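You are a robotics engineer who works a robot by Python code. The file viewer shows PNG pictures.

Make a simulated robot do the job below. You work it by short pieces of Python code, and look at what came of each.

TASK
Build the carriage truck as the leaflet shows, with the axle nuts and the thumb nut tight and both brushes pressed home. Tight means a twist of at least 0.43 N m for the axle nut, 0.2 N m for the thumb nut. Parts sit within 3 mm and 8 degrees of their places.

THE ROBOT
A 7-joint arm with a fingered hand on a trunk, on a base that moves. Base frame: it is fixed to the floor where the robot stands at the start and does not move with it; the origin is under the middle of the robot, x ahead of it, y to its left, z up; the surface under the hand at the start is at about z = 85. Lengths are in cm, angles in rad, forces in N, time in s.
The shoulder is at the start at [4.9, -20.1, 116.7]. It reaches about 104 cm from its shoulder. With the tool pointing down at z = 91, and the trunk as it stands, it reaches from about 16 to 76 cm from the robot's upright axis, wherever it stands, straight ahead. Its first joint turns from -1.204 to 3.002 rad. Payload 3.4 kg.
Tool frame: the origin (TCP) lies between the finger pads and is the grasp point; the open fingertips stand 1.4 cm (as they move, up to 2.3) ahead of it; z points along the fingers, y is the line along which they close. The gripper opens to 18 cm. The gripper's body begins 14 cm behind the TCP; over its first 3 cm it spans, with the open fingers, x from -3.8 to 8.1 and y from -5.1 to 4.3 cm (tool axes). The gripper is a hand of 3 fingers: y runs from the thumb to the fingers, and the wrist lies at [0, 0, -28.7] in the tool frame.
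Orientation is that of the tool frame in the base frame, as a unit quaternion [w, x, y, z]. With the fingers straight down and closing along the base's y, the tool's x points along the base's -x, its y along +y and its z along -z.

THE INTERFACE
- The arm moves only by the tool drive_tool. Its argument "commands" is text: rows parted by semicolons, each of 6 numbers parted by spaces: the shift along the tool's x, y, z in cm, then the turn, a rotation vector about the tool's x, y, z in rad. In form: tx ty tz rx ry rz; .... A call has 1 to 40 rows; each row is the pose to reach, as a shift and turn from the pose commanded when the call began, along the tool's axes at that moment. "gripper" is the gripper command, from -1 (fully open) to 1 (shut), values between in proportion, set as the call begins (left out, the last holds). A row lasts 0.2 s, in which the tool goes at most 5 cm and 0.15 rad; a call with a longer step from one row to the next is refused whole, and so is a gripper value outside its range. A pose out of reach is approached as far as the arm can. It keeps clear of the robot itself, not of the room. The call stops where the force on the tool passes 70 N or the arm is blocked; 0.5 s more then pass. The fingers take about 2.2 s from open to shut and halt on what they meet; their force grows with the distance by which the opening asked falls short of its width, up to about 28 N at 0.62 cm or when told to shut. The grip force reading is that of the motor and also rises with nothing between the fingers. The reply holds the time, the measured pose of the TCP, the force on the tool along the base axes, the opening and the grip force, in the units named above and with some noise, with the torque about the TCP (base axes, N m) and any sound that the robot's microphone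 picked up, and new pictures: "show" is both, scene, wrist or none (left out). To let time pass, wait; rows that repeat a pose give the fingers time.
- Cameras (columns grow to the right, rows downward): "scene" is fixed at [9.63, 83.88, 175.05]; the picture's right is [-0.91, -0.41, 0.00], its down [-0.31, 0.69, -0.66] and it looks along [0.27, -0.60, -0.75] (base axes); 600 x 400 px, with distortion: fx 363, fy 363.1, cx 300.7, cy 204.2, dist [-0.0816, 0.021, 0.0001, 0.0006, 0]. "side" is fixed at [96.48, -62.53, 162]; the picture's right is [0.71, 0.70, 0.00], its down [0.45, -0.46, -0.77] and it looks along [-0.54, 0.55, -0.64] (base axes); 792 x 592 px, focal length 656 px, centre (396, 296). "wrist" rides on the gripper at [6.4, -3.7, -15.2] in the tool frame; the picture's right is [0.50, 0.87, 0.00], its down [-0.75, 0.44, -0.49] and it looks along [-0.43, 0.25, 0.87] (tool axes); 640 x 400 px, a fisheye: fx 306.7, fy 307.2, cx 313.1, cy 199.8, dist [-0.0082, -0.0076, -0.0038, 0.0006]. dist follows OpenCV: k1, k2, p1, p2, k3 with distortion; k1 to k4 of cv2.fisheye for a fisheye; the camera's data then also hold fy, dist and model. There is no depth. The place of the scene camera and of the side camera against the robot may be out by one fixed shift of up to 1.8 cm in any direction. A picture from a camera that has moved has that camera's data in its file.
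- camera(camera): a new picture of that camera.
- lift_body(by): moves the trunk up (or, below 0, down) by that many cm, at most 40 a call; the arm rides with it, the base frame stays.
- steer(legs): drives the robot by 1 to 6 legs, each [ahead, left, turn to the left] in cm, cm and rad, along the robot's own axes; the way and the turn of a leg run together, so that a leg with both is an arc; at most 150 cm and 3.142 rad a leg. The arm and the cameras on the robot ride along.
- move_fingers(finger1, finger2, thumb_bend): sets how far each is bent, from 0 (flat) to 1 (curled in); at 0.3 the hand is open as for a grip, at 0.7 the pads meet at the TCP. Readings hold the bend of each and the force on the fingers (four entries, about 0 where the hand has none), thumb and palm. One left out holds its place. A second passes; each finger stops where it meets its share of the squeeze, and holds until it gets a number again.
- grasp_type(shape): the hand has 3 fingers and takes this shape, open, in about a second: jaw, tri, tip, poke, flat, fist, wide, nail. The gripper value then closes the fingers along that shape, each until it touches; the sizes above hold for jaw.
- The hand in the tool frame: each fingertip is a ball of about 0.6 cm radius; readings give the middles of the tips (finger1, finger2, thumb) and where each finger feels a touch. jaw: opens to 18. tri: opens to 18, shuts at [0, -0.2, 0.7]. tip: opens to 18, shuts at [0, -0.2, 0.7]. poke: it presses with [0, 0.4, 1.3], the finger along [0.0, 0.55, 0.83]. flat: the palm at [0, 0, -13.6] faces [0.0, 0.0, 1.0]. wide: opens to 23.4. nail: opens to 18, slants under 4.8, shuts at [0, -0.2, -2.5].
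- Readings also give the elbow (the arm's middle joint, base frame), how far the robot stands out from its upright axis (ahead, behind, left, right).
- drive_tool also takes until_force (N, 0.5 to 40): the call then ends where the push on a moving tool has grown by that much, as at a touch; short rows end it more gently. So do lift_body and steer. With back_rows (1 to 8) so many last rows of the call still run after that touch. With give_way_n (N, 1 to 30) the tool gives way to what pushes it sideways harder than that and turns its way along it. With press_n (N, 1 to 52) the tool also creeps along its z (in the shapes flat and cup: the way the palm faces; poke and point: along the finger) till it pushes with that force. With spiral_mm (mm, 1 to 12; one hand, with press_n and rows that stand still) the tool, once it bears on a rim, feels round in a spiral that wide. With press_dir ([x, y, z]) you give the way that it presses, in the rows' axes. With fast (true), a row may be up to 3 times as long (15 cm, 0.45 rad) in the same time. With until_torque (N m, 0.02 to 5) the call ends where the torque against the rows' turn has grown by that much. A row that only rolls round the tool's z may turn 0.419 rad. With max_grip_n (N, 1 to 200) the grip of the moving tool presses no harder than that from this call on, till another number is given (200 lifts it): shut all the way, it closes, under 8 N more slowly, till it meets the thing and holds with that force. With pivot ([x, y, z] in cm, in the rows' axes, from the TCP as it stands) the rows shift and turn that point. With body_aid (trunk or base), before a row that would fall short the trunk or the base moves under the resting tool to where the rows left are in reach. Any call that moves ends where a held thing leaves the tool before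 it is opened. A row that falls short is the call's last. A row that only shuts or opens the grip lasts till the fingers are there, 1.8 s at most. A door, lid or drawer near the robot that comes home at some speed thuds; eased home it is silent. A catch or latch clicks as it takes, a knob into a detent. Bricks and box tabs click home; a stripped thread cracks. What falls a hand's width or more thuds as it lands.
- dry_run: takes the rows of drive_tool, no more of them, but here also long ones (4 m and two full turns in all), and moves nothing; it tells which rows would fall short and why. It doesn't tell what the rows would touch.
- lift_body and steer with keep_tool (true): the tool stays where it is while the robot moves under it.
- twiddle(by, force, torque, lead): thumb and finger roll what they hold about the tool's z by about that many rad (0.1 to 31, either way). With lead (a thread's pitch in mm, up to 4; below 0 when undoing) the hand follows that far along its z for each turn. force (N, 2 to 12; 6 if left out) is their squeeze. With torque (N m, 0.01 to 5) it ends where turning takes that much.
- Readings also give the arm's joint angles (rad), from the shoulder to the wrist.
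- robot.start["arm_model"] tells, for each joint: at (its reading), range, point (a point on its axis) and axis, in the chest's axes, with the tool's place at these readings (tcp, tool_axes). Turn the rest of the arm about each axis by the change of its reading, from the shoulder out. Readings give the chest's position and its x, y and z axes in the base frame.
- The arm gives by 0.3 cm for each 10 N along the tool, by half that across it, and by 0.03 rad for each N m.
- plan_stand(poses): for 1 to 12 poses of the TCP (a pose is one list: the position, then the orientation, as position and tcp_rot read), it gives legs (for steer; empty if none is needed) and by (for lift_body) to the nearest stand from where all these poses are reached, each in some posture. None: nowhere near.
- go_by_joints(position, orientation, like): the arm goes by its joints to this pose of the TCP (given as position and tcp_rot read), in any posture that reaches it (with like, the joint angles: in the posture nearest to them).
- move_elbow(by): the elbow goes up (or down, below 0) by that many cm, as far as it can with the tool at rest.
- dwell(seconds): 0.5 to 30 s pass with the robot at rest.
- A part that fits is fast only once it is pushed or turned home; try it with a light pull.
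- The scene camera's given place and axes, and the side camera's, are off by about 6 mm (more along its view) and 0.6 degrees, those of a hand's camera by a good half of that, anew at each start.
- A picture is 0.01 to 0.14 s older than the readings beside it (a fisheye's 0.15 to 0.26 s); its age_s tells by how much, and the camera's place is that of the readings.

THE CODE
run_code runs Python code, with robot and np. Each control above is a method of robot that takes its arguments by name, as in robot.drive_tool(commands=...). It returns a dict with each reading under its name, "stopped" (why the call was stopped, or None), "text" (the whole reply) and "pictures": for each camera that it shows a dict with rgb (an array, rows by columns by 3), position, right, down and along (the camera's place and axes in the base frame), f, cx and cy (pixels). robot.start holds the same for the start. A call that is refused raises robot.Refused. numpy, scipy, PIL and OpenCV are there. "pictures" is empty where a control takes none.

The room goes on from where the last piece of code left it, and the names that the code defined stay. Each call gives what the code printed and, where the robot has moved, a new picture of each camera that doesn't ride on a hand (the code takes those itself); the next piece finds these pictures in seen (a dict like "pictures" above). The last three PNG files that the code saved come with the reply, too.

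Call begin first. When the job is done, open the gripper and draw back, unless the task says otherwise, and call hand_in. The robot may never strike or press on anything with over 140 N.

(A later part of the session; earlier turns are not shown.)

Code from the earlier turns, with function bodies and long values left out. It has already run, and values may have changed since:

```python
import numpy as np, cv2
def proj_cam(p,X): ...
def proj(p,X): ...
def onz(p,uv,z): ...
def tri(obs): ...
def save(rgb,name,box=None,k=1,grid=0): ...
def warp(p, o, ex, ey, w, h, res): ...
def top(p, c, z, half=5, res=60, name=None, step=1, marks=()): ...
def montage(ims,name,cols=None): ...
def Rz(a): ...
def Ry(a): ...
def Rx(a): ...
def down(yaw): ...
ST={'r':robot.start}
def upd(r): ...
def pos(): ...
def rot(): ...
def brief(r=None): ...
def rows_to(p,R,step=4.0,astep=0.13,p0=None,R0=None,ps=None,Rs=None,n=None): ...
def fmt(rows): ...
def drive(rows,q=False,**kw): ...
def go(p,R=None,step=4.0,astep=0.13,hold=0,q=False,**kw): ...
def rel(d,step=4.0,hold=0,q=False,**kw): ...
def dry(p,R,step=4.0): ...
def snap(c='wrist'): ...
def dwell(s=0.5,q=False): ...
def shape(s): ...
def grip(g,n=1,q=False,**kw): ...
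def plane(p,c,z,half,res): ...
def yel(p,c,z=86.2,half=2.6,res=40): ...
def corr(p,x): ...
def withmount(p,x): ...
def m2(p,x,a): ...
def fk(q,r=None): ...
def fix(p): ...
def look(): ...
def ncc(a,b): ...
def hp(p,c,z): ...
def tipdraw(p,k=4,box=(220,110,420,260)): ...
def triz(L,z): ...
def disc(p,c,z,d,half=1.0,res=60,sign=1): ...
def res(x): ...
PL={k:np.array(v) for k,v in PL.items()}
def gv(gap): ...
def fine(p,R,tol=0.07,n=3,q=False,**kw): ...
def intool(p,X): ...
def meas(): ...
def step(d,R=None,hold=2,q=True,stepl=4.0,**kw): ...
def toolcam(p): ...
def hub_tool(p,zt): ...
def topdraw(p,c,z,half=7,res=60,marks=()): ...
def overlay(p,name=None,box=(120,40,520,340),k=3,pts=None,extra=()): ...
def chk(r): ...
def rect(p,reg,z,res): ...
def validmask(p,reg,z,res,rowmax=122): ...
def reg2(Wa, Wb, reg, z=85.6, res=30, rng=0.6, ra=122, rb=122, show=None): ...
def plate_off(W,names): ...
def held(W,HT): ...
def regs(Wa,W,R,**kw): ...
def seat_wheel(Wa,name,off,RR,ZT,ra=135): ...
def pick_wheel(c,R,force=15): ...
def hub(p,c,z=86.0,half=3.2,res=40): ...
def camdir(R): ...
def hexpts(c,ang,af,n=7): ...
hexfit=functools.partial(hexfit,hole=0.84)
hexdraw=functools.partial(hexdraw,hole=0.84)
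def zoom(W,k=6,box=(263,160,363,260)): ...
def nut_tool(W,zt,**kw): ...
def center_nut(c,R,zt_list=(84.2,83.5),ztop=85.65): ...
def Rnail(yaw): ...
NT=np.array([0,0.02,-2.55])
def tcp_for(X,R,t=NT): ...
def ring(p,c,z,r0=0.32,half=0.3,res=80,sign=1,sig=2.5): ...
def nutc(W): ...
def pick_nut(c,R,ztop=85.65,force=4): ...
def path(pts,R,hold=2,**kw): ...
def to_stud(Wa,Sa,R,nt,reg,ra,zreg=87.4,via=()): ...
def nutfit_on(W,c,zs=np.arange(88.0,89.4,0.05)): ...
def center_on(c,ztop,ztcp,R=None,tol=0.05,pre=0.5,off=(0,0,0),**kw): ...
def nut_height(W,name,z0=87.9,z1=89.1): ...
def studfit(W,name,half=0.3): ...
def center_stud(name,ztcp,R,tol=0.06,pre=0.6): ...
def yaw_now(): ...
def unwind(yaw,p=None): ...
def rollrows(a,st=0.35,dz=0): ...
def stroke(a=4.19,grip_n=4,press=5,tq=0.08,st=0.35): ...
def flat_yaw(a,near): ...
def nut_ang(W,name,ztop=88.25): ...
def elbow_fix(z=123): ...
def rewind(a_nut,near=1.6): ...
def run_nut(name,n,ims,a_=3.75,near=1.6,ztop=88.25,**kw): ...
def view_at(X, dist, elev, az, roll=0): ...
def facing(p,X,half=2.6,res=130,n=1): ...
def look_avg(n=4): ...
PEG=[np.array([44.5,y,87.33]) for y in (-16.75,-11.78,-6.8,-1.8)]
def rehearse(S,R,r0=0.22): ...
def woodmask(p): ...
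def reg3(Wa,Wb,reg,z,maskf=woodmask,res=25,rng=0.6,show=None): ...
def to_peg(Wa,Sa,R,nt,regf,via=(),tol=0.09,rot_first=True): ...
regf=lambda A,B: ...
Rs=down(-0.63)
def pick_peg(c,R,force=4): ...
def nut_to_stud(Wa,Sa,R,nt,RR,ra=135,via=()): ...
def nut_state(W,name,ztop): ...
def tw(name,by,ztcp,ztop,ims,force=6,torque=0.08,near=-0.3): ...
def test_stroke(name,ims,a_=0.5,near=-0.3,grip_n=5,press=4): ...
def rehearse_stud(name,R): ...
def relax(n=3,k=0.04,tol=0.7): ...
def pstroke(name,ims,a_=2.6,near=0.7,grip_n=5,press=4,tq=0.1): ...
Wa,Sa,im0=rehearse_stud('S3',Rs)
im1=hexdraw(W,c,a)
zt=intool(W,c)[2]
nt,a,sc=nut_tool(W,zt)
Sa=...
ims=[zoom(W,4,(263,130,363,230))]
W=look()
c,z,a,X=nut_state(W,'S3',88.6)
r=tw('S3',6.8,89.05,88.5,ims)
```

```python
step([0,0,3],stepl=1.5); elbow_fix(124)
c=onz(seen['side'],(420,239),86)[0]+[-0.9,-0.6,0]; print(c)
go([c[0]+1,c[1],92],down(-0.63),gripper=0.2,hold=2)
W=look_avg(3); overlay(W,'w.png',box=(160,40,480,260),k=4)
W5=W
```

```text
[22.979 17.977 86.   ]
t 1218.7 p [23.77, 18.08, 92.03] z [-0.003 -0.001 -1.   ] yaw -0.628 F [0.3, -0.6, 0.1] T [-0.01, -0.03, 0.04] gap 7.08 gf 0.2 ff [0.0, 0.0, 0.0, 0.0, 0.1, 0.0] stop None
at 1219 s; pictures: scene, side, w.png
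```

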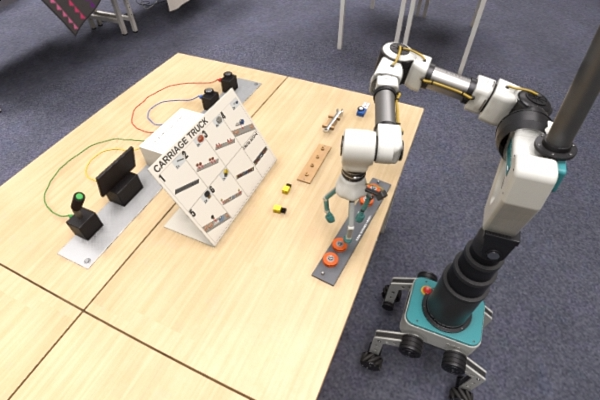

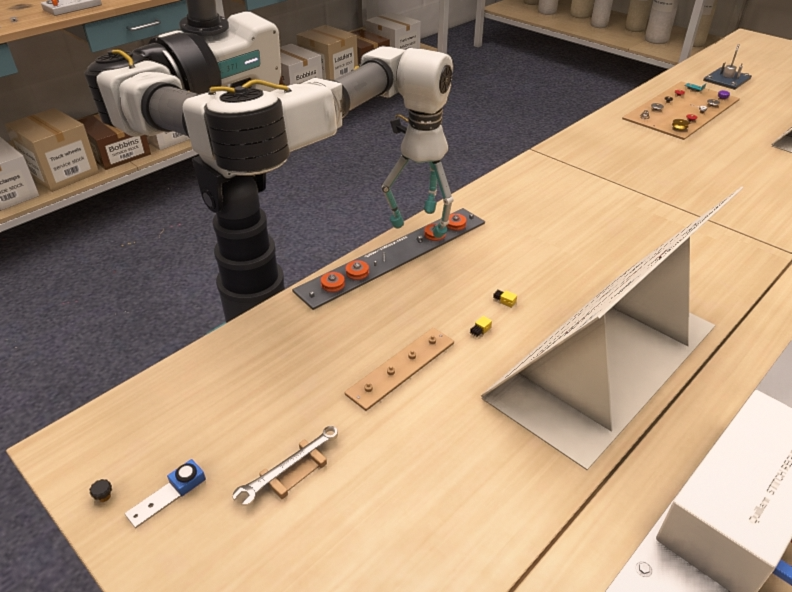

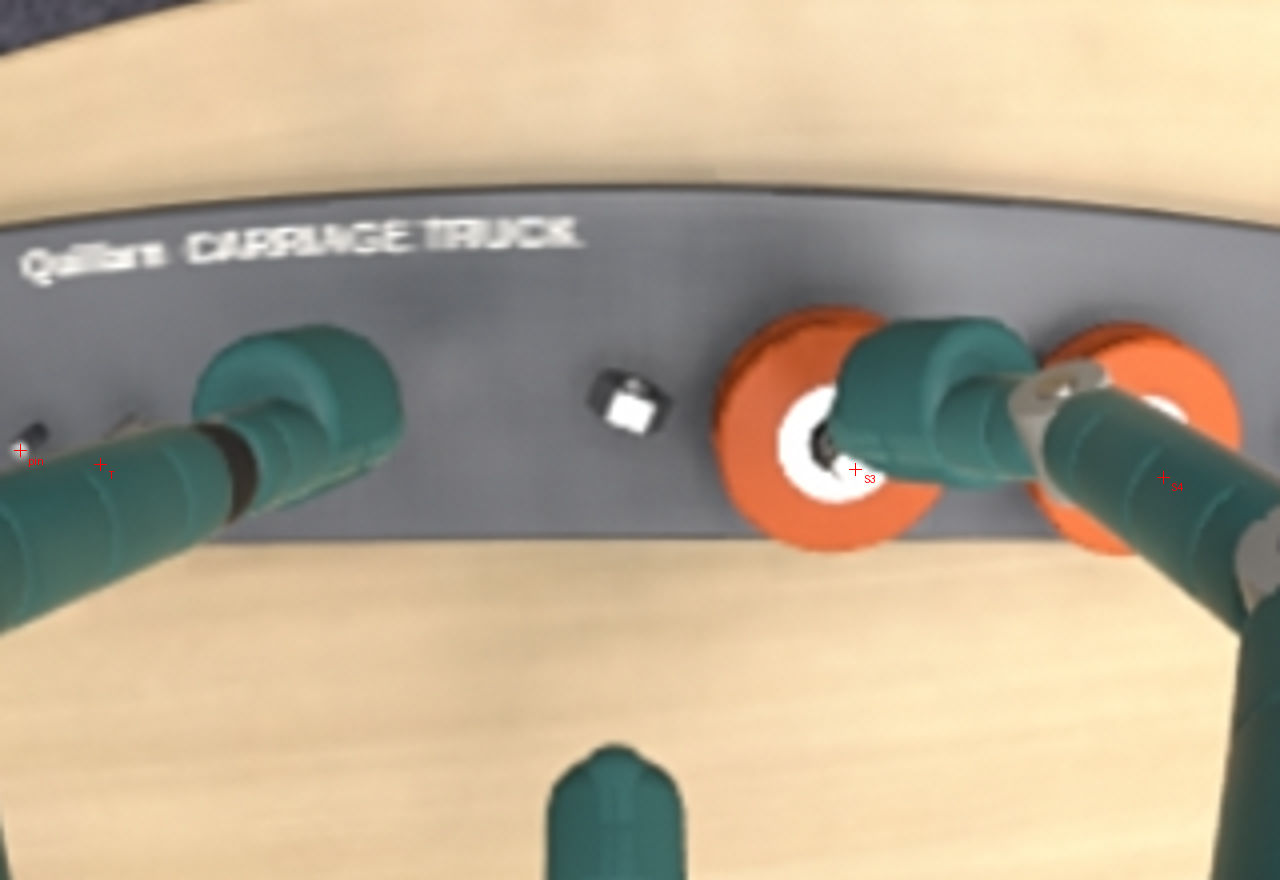

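```python
go([23.2,17,93],down(-1.92),hold=2); W6=look_avg(3)
montage([top(w,(23.2,18.3),86.85,half=2,res=130,step=0.5) for w in (W5,W6)],'m.png')
step([0,0,3]); r=shape('poke'); print(r['text'])
W=look(); tipdraw(W,2,(120,40,520,340)).save('w.png')
```

```text
t 1221.3 p [23.15, 17.1, 93.04] z [-0.    -0.003 -1.   ] yaw -1.915 F [0.0, -0.6, 0.1] T [0.01, 0.0, 0.0] gap 7.07 gf 0.2 ff [0.0, 0.0, 0.0, 0.1, 0.0, 0.1] stop None
t 1223.7 p [23.05, 17.21, 96.23] z [-0.    -0.003 -1.   ] yaw -1.912 F [-0.3, -0.1, 0.1] T [0.03, 0.01, 0.0] gap 0.03 gf 0.1 ff [0.0, 0.0, 0.0, 0.0, 0.1, 0.0] stop None
time: 1223.7
position: [23.05, 17.21, 96.23]
tcp_rot: [0.001, 0.817, 0.577, -0.001]
wrist_force: [-0.3, -0.1, 0.1]
wrist_torque: [0.03, 0.01, 0.0]
finger_gap: 0.03
finger_force: 0.1
shape: poke
bend: [0.74, 0.74, 0.7]
finger forces: [0.0, 0.0, 0.0, 0.0, 0.1, 0.0]
fingertips: [[1.13, 0.74, -4.13], [-1.18, 0.55, -4.11], [0.03, 0.68, 0.64]]
joint angles: [1.916, 0.131, -1.62, 1.998, 1.806, -1.454, 2.196]
elbow: [22.94, -19.27, 128.4]
trunk travel left (down, up): [-29.3, 24.9]
robot x, y, heading: [-18.77, 2.07, 0.009]
stands out: [49.4, 28.5, 26.3, 28.8]
chest position: [-15.95, 2.27, 118.62]
chest axes: [[0.9967, 0.0066, -0.0815], [-0.0065, 1.0, 0.0016], [0.0815, -0.0011, 0.9967]]
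at 1224 s; pictures: scene, side, m.png, w.png
```

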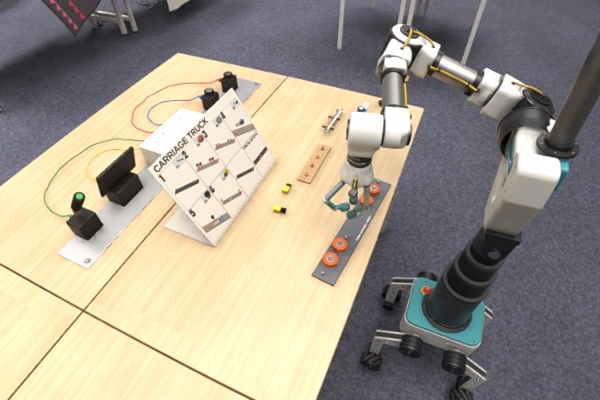

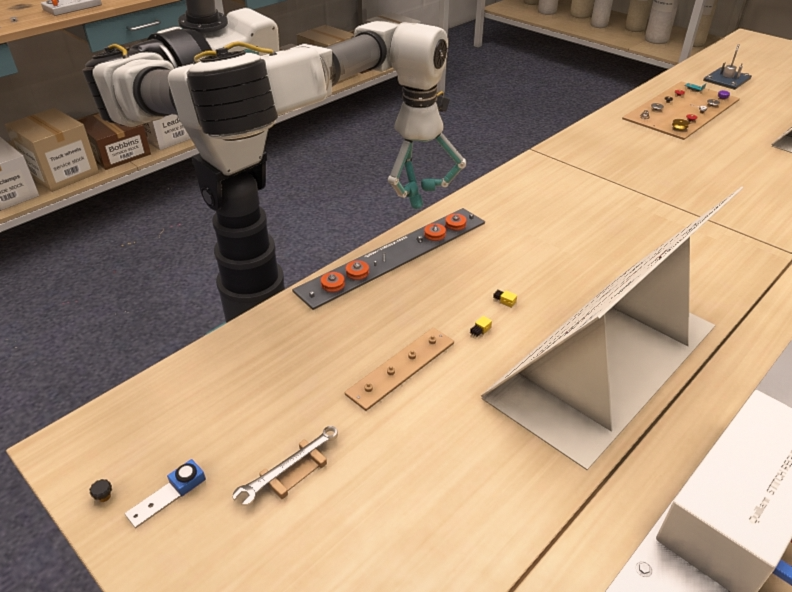

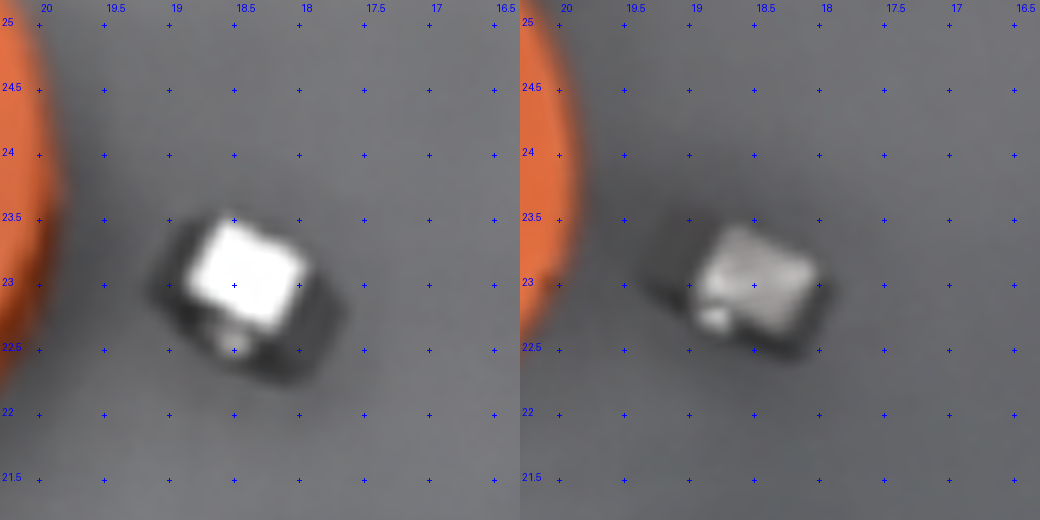

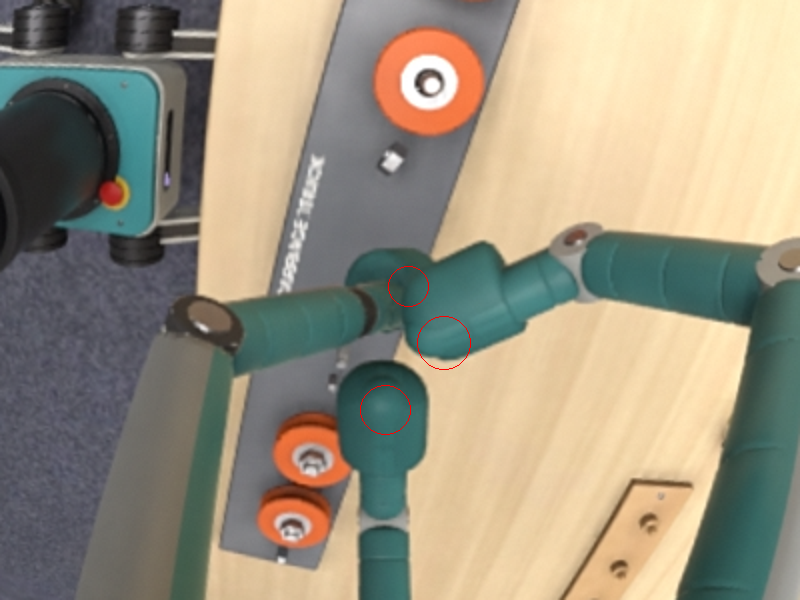

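```python
ang=np.radians(-30); dv=np.array([np.cos(ang),np.sin(ang),0]); Rk=down(ang-np.pi/2); tipk=np.array([0.03,0.68,0.66])
N=np.array([23.06,18.42,86.78])
st=N-1.55*dv-Rk@tipk
go(st+[0,0,4],Rk,hold=1); fine(st+[0,0,1.5],Rk)
r=go(st,Rk,step=0.4,until_force=2,hold=1)
if not r['stopped']:
    r=step(dv*1.5,stepl=0.15,until_force=2,q=False)
    step(-dv*0.3+[0,0,0.5]); step([0,0,5])
    step([1,-5,0])
W=look_avg(2); top(W,(23.8,18.2),86.15,half=3.5,res=100,name='t.png')
```

```text
t 1224.8 p [20.88, 19.23, 91.17] z [ 0.004  0.    -1.   ] yaw -2.106 F [-0.3, -0.5, 0.2] T [0.0, -0.02, -0.02] gap 0.03 gf 0.0 ff [0.1, 0.1, 0.0, 0.1, 0.0, 0.0] stop None
t 1227.9 p [20.93, 19.48, 88.85] z [ 0.004 -0.002 -1.   ] yaw -2.09 F [-0.3, -0.4, 0.0] T [0.03, -0.02, 0.0] gap 0.03 gf 0.0 ff [0.1, 0.0, 0.0, 0.0, 0.0, 0.0] stop None
t 1229.1 p [21.27, 19.48, 87.59] z [ 0.    -0.004 -1.   ] yaw -2.097 F [0.1, -0.3, -0.1] T [0.0, -0.01, 0.03] gap 0.03 gf 0.0 ff [0.0, 0.0, 0.0, 0.1, 0.1, 0.0] stop None
t 1231.7 p [22.43, 18.81, 87.56] z [ 0.    -0.004 -1.   ] yaw -2.099 F [0.0, -0.1, 0.3] T [0.0, 0.01, -0.02] gap 0.03 gf 0.1 ff [0.1, 0.0, 0.0, 0.0, 0.0, 0.1] stop None
at 1235 s; pictures: scene, side, t.png
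```

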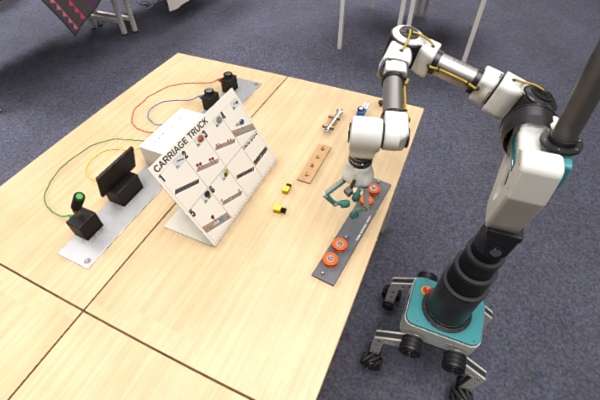

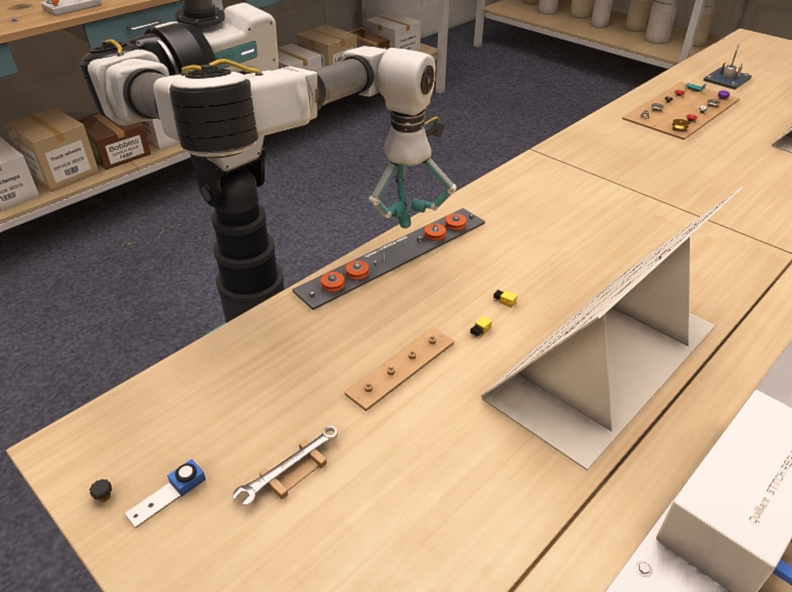

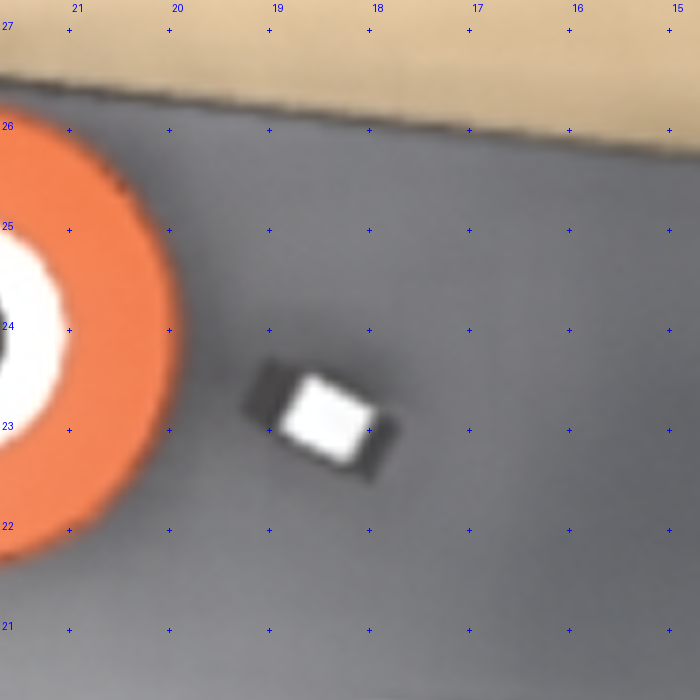

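```python
import inspect
print(pos(), yaw_now())
```

```text
[23.52 13.92 93.  ] -2.0971042732171368
at 1235 s; pictures: none, as the robot has not moved
```

```python
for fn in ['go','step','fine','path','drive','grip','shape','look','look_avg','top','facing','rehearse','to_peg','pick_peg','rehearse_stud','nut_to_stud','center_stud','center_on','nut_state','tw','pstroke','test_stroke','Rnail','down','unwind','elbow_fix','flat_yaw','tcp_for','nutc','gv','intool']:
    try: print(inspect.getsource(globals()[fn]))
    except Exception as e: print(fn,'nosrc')
W=look_avg(3)
save(W['rgb'],'w.png')
top(W,[23.3,19.5],86.0,half=5,res=70,name='t.png')
```

```text
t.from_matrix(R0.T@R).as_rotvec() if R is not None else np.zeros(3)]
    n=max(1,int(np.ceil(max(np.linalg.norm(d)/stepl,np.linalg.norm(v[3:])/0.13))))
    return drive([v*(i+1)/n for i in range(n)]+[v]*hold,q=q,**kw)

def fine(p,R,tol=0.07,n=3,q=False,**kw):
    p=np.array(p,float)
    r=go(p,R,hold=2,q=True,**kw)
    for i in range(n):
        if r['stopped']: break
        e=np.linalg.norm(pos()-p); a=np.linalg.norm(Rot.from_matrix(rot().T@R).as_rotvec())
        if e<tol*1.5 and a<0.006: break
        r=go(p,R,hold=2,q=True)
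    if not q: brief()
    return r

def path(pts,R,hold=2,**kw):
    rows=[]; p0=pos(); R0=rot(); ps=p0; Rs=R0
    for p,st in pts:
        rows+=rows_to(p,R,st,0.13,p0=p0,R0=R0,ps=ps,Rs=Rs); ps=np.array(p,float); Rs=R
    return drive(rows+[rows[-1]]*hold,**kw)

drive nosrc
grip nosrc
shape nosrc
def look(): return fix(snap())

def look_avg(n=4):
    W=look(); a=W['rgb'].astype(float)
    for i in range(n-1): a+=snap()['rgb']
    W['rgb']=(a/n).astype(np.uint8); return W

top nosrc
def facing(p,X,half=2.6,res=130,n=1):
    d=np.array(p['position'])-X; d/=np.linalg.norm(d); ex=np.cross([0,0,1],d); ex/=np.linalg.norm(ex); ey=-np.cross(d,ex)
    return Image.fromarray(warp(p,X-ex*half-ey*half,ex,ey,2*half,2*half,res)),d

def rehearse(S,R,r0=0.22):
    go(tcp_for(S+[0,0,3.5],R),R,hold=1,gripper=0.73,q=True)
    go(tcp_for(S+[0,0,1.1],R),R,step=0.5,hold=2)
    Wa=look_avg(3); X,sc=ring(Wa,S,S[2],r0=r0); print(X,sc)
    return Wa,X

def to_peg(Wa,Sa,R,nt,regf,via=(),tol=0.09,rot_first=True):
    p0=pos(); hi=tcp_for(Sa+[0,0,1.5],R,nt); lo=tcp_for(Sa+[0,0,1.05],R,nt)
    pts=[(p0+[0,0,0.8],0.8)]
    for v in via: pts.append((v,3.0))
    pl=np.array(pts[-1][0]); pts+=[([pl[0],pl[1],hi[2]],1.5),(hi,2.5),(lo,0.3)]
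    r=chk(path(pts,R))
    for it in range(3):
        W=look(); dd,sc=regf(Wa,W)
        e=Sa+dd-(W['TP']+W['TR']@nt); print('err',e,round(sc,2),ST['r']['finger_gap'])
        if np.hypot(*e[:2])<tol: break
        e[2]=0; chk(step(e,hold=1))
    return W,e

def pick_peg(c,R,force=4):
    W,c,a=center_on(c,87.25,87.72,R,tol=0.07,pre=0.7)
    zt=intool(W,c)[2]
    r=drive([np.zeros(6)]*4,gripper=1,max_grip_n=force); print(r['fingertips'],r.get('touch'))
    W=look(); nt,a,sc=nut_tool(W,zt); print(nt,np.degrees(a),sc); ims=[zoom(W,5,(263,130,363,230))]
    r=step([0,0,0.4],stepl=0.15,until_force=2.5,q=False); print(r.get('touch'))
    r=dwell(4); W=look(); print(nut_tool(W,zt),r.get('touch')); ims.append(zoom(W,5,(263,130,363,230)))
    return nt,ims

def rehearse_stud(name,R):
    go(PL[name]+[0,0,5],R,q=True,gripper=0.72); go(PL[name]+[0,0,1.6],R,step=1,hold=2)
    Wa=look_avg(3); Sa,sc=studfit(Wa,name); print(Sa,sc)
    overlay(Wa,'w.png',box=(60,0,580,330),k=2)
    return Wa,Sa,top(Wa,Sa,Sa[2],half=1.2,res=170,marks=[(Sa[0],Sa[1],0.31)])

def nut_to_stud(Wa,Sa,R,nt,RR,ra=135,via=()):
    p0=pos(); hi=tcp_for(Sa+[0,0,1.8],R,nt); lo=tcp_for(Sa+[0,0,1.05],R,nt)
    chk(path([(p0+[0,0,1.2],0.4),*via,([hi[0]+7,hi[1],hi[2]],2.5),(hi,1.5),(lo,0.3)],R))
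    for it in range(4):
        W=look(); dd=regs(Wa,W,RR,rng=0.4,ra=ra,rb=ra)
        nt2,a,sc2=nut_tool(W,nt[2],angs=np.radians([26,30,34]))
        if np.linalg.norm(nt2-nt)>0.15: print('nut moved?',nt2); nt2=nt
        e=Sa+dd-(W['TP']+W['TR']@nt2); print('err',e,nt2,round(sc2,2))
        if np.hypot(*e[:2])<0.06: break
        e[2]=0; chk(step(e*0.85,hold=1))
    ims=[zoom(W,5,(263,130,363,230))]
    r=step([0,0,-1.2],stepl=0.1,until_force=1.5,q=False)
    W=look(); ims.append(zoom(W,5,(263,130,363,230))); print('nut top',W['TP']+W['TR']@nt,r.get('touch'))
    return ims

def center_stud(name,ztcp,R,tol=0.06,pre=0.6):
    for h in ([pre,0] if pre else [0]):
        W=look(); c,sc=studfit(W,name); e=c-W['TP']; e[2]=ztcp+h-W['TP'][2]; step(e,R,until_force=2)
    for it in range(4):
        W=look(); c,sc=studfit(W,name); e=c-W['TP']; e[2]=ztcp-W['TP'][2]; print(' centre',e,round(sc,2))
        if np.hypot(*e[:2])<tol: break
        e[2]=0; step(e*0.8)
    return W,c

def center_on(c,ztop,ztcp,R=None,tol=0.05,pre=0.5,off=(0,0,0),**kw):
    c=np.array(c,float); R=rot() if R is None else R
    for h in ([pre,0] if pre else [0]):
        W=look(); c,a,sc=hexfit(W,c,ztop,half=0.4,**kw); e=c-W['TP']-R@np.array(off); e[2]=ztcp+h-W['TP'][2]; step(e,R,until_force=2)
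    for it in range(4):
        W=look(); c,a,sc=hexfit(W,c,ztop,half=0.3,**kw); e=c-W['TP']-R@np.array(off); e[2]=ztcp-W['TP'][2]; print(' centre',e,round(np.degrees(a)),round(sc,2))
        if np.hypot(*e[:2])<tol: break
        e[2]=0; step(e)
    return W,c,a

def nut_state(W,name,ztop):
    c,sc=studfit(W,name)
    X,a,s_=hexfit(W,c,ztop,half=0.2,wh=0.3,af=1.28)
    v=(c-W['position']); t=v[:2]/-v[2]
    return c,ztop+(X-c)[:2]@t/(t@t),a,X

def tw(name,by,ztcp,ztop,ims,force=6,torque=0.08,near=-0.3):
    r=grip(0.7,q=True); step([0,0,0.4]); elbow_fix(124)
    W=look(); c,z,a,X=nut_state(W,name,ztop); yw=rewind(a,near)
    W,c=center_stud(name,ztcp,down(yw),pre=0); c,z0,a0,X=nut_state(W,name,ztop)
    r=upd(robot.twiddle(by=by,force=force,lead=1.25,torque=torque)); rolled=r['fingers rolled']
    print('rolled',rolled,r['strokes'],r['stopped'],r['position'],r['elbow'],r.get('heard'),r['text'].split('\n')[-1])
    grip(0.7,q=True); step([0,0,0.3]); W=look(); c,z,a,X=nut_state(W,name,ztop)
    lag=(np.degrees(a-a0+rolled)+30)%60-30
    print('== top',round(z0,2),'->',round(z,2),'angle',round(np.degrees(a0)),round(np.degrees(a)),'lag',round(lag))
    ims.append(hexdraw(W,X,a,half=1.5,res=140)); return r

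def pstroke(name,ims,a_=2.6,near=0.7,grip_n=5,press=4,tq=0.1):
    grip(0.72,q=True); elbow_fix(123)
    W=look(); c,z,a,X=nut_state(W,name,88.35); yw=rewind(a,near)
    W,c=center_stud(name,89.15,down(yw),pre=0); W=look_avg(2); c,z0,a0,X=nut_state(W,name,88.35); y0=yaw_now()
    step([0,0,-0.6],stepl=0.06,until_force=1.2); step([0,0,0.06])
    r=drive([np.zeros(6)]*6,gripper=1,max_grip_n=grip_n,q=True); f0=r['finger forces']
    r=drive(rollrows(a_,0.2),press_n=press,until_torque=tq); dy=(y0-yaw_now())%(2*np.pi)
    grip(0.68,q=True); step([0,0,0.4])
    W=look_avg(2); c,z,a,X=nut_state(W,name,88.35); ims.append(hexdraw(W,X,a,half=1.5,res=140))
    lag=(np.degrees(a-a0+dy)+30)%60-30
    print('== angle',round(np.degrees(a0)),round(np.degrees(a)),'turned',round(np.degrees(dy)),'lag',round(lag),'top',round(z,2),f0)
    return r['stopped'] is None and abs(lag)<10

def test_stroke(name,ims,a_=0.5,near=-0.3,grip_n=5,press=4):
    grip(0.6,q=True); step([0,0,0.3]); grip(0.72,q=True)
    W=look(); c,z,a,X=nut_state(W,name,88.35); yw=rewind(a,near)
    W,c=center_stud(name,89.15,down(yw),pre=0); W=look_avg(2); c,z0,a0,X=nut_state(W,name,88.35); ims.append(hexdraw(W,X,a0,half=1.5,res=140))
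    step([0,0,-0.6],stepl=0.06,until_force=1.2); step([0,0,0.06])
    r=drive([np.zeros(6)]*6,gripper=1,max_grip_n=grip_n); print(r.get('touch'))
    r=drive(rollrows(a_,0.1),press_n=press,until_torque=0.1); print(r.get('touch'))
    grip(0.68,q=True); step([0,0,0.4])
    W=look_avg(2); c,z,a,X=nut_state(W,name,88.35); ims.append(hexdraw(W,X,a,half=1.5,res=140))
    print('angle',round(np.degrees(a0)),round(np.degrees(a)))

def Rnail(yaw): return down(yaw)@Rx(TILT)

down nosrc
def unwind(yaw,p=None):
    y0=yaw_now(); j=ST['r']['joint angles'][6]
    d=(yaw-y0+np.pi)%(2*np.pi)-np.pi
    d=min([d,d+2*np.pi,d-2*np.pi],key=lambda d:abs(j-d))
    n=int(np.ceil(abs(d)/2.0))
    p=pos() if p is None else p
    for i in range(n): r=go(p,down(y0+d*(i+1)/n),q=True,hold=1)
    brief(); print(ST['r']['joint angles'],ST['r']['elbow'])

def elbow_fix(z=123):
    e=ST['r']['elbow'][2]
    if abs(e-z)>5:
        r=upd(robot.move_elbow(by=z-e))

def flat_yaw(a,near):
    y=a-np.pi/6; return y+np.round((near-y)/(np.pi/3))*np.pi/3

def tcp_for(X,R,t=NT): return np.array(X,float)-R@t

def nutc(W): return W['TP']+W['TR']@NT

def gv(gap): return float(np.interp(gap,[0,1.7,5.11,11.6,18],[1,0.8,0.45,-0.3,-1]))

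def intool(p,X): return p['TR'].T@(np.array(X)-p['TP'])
at 1235 s; pictures: w.png, t.png
```

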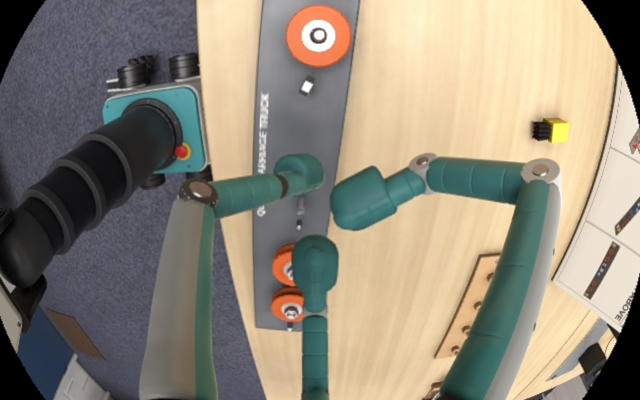

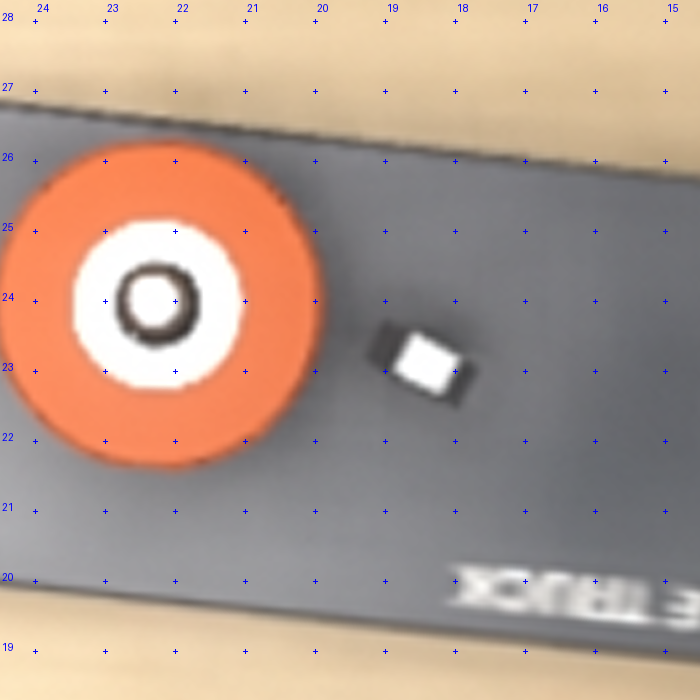

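```python
N=np.array([23.1,18.45,86.9]); dv=np.array([np.cos(np.radians(-29)),np.sin(np.radians(-29)),0]); Rk=down(-2.094)
print(ST['r']['fingertips'])
tipk=np.array([0.03,0.68,0.66])
p0=N-1.6*dv-Rk@tipk
go(p0+[0,0,3],Rk,hold=1,q=True)
r=fine(p0,Rk,step=0.8,until_force=2)
ims=[]
def kview():
    W=look(); t=W['TP']+W['TR']@np.array(ST['r']['fingertips'][0] if not isinstance(ST['r']['fingertips'],dict) else list(ST['r']['fingertips'].values())[0])
    im,d=facing(W,N+[0.3,0,-0.5],half=2.5,res=70); print('tip',t); return im
ims.append(kview())
for i in range(3):
    r=step(dv*0.6,stepl=0.15,until_force=2,q=False)
    ims.append(kview())
montage(ims,'m.png')
```

```text
[[1.46, 0.79, -4.57], [-1.42, 0.7, -4.63], [-0.01, 0.06, 0.68]]
t 1241.6 p [21.16, 19.55, 87.54] z [-0.005 -0.003 -1.   ] yaw -2.094 F [0.9, -0.6, -0.3] T [0.03, 0.01, 0.0] gap 0.03 gf 0.0 ff [0.1, 0.1, 0.0, 0.0, 0.0, 0.0] stop None
tip [22.614 20.383 92.111]
t 1243.0 p [21.73, 19.21, 87.59] z [-0.005 -0.003 -1.   ] yaw -2.094 F [0.7, 0.1, 0.0] T [-0.02, -0.02, 0.0] gap 0.03 gf 0.1 ff [0.0, 0.1, 0.0, 0.0, 0.0, 0.0] stop None
tip [23.121 20.023 92.151]
t 1244.4 p [22.28, 18.97, 87.53] z [-0.005 -0.003 -1.   ] yaw -2.094 F [-0.7, 0.1, -0.2] T [-0.01, 0.02, -0.01] gap 0.03 gf 0.1 ff [0.0, 0.0, 0.1, 0.0, 0.1, 0.0] stop None
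tip [23.697 19.814 92.059]
t 1246.0 p [22.83, 18.52, 87.61] z [-0.005 -0.003 -1.   ] yaw -2.094 F [-0.8, 0.5, 1.5] T [0.01, -0.01, 0.0] gap 0.03 gf 0.0 ff [0.0, 0.0, 0.0, 0.0, 1.5, 0.0] stop None
tip [24.242 19.395 92.133]
at 1246 s; pictures: scene, side, m.png
```

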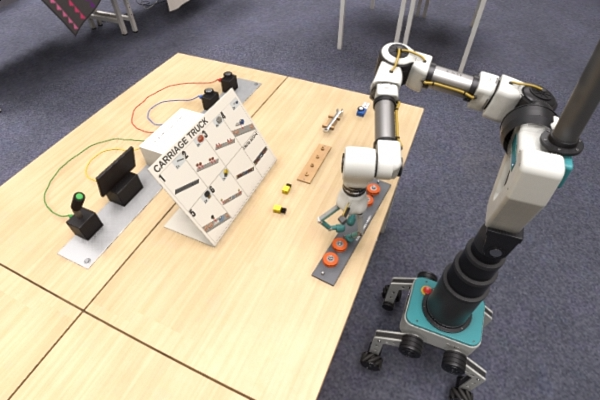

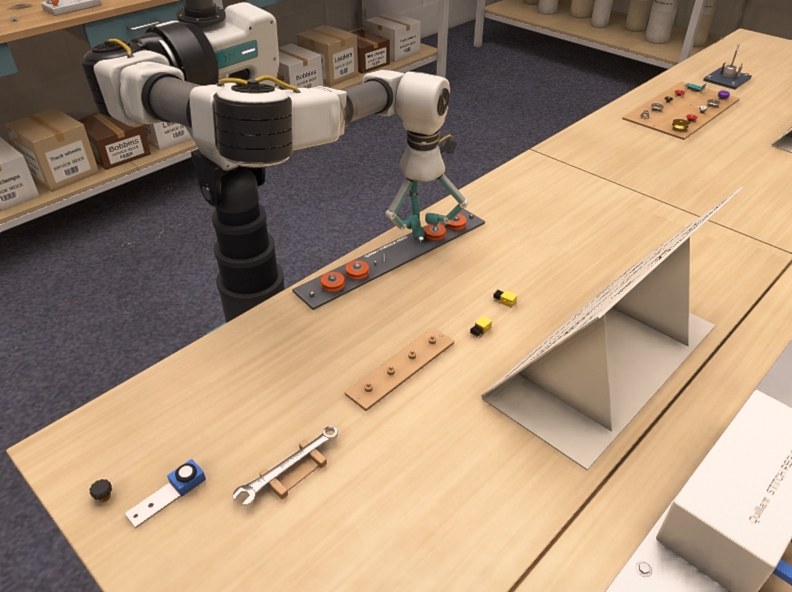

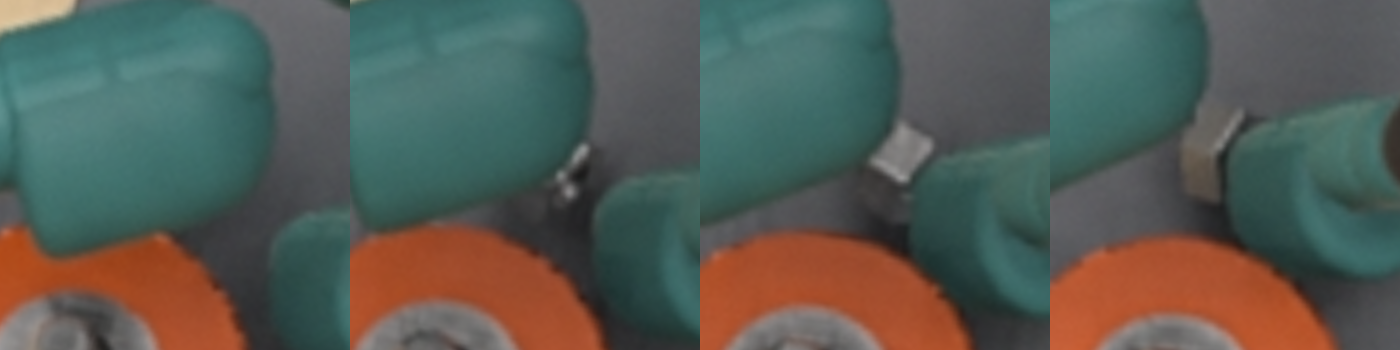

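```python
ims=[]
r=step(dv*0.35+[0,0,0.08],stepl=0.1,until_force=3,q=False)
ims.append(kview())
r=step(dv*0.2+[0,0,0.15],stepl=0.1,until_force=3,q=False)
ims.append(kview())
step([0,0,2],stepl=0.5); step([0,-4.5,3])
W=look_avg(3)
ims.append(top(W,[24,18.3],86.2,half=2.5,res=70))
montage(ims,'m.png')
```

```text
t 1247.5 p [23.15, 18.41, 87.62] z [-0.005 -0.003 -1.   ] yaw -2.094 F [-0.9, 0.7, 1.7] T [0.01, 0.01, 0.03] gap 0.03 gf 0.1 ff [0.0, 0.0, 0.0, 0.0, 2.7, 0.0] stop None
tip [24.537 19.249 92.218]
t 1248.7 p [23.14, 18.33, 87.72] z [-0.005 -0.003 -1.   ] yaw -2.094 F [-0.4, 0.0, -0.2] T [0.03, 0.0, 0.02] gap 0.03 gf 0.0 ff [0.0, 0.0, 0.1, 0.1, 0.0, 0.0] stop None
tip [24.637 19.164 92.303]
at 1251 s; pictures: scene, side, m.png
```

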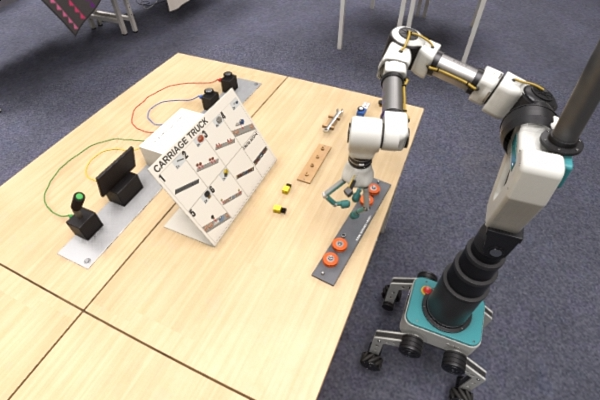

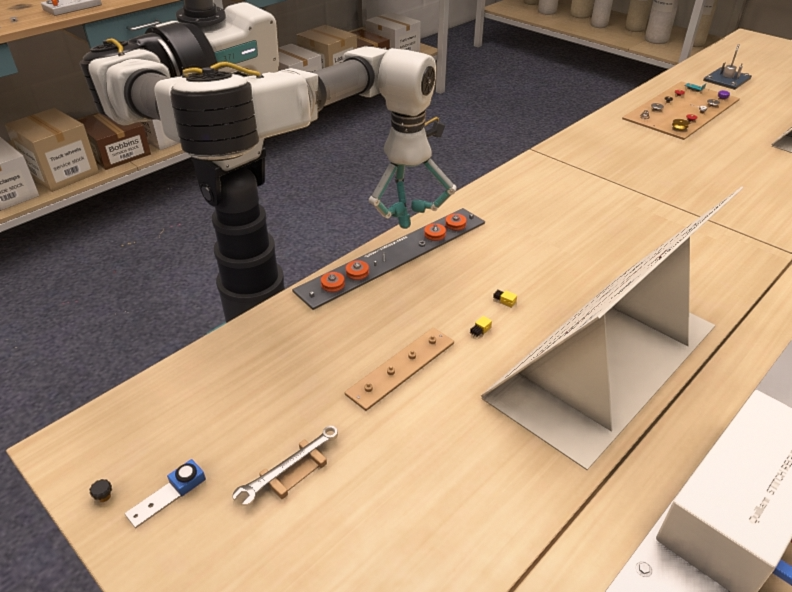

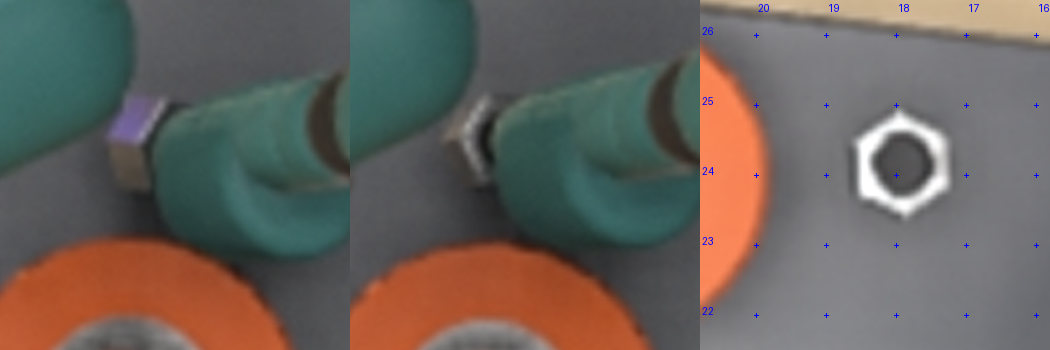

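```python
cN,aN,sc=hexfit(W,np.array([24.15,17.9,86.2]),86.2); print(cN,np.degrees(aN),sc)
step([0,2,5]); unwind(0.05); shape('nail'); grip(0.73,q=True)
Rn=Rnail(flat_yaw(aN,0.05)); print(flat_yaw(aN,0.05))
S=PL['S3']
go(tcp_for(S+[0,0,3.5],Rn),Rn,hold=1,q=True)
go(tcp_for(S+[0,0,1.1],Rn),Rn,step=0.5,hold=2,until_force=2)
Wa=look_avg(3); Sa,sc=studfit(Wa,'S3'); print(Sa,sc, intool(Wa,Sa))
overlay(Wa,'w.png',box=(60,0,580,330),k=2)
top(Wa,Sa,Sa[2],half=1.2,res=170,marks=[(Sa[0],Sa[1],0.31)],name='t.png')
top(Wa,[23,23],85.6,half=14,res=30,name='t2.png')
```

```text
[24.167 17.917 86.2  ] 34.0 0.6388940136695848
t 1257.0 p [23.34, 15.64, 97.83] z [ 0.    -0.002 -1.   ] yaw 0.052 F [0.5, 0.5, 0.4] T [-0.02, 0.01, 0.02] gap 0.03 gf 0.1 ff [0.0, 0.0, 0.0, 0.0, 0.0, 0.1] stop None
[1.752, 0.173, -1.499, 2.023, 1.712, -1.607, 0.241] [23.69, -20.79, 124.98]
t 1257.9 p [23.35, 15.64, 97.83] z [ 0.002 -0.002 -1.   ] yaw 0.048 F [0.5, 0.1, 0.2] T [0.0, 0.0, 0.01] gap 17.64 gf 0.0 ff [0.0, 0.0, 0.0, 0.0, 0.0, 0.0] stop None
0.06981317007977328
t 1263.8 p [23.77, 21.9, 86.92] z [ 0.006 -0.072 -0.997] yaw 0.068 F [0.3, -0.2, 0.0] T [-0.03, -0.02, 0.0] gap 2.45 gf 0.1 ff [0.0, 0.0, 0.0, 0.0, 0.0, 0.1] stop None
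[23.775 22.1   88.7  ] 0.22978277964707938 [-0.012  0.039 -1.796]
at 1264 s; pictures: scene, side, w.png, t.png, t2.png
```

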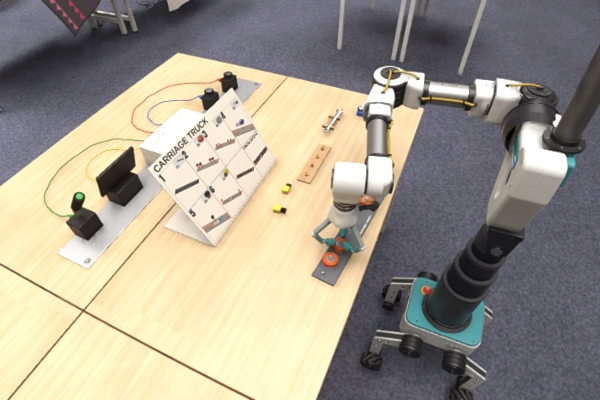

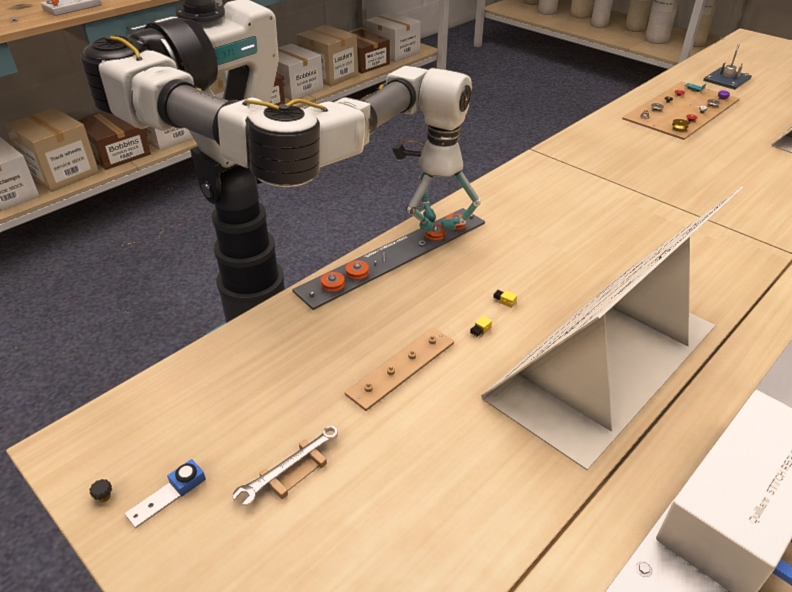

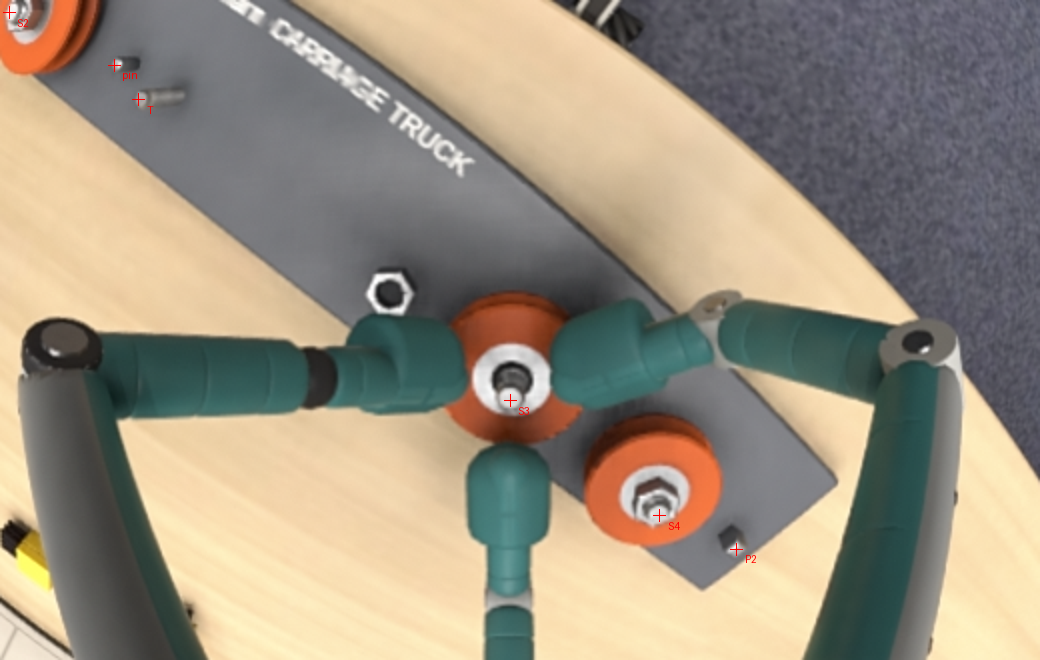

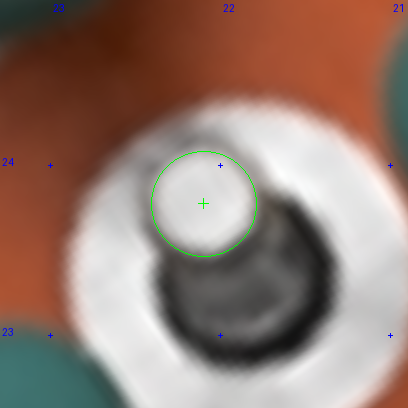

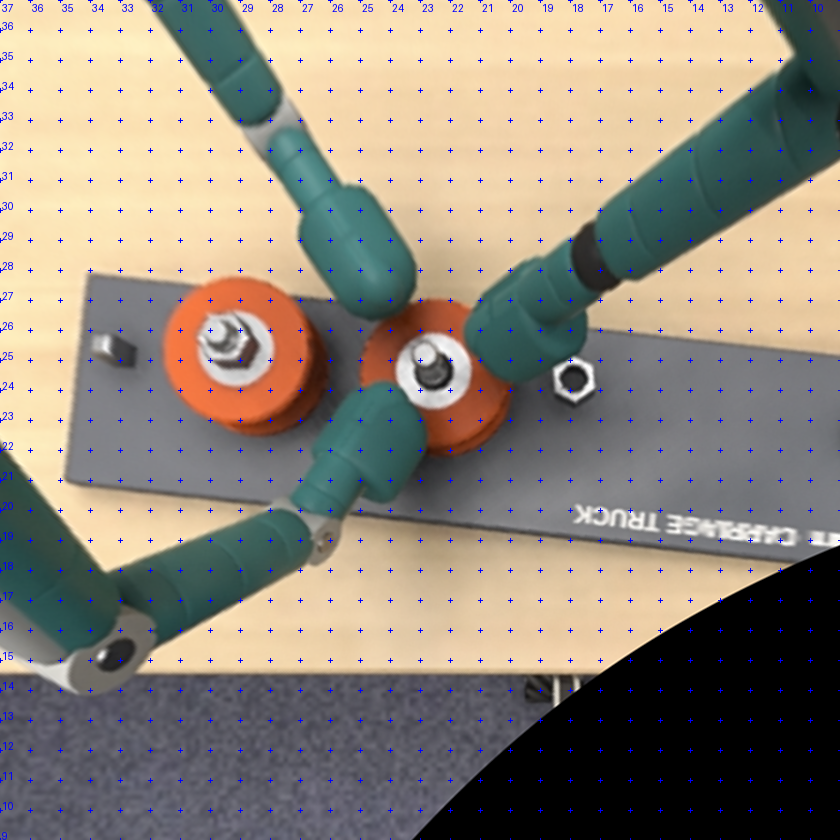

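```python
print(PL['S3'],NT)
RR3=[(18.3,22,12,18.5),(19,23.5,32,36.5)]
step([0,0,0.35],stepl=0.2); Wa=look_avg(3); Sa,sc=studfit(Wa,'S3'); print(Sa,sc, intool(Wa,Sa))
W=look(); print(regs(Wa,W,RR3,rng=0.4,ra=135,rb=135))
step([0,0,1.0]); 
pp=tcp_for([cN[0],cN[1],86.2+2.5],Rn); go([pp[0],pp[1],pos()[2]],Rn,q=True)
go(pp,Rn,hold=1,gripper=0.74,until_force=2)
W=look(); c,a,sc=hexfit(W,cN,86.2,half=0.5); print(c,np.degrees(a),sc)
step(c+[0,0,1.0]-nutc(W),Rn,until_force=2,q=False)
W=look(); c,a,sc=hexfit(W,cN,86.2,half=0.5); print(c,np.degrees(a),sc)
overlay(W,'w.png',box=(160,60,480,300),k=3)
```

```text
[23.85 22.15 88.7 ] [ 0.    0.02 -2.55]
[23.788 22.15  88.7  ] 0.23256039174975301 [-0.089  0.011 -1.559]
code13:3: RuntimeWarning: Mean of empty slice.
  a=a-a.mean(); b=b-b.mean(); return (a*b).sum()/np.sqrt((a*a).sum()*(b*b).sum())
numpy/_core/_methods.py:144: RuntimeWarning: invalid value encountered in divide
  ret = ret.dtype.type(ret / rcount)
code13:3: RuntimeWarning: invalid value encountered in scalar divide
  a=a-a.mean(); b=b-b.mean(); return (a*b).sum()/np.sqrt((a*a).sum()*(b*b).sum())
    [([0.0, -0.0], 1.0), ([0.4, 0.4], nan)]
[0.2 0.2 0. ]
t 1268.2 p [24.26, 17.87, 86.11] z [ 0.007 -0.076 -0.997] yaw 0.068 F [-0.5, -0.4, 0.4] T [0.01, 0.02, -0.01] gap 2.45 gf 0.1 ff [0.0, 0.0, 0.0, 0.1, 0.0, 0.0] stop None
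[24.217 18.033 86.2  ] 34.0 0.7519417160438466
t 1269.3 p [24.3, 17.65, 84.56] z [ 0.007 -0.076 -0.997] yaw 0.068 F [0.6, -0.1, 1.0] T [-0.03, 0.0, -0.04] gap 2.45 gf 0.1 ff [0.1, 0.0, 0.0, 0.0, 0.0, 0.1] stop None
[24.05  18.017 86.2  ] 34.0 0.7507464318812058
at 1269 s; pictures: scene, side, w.png
```

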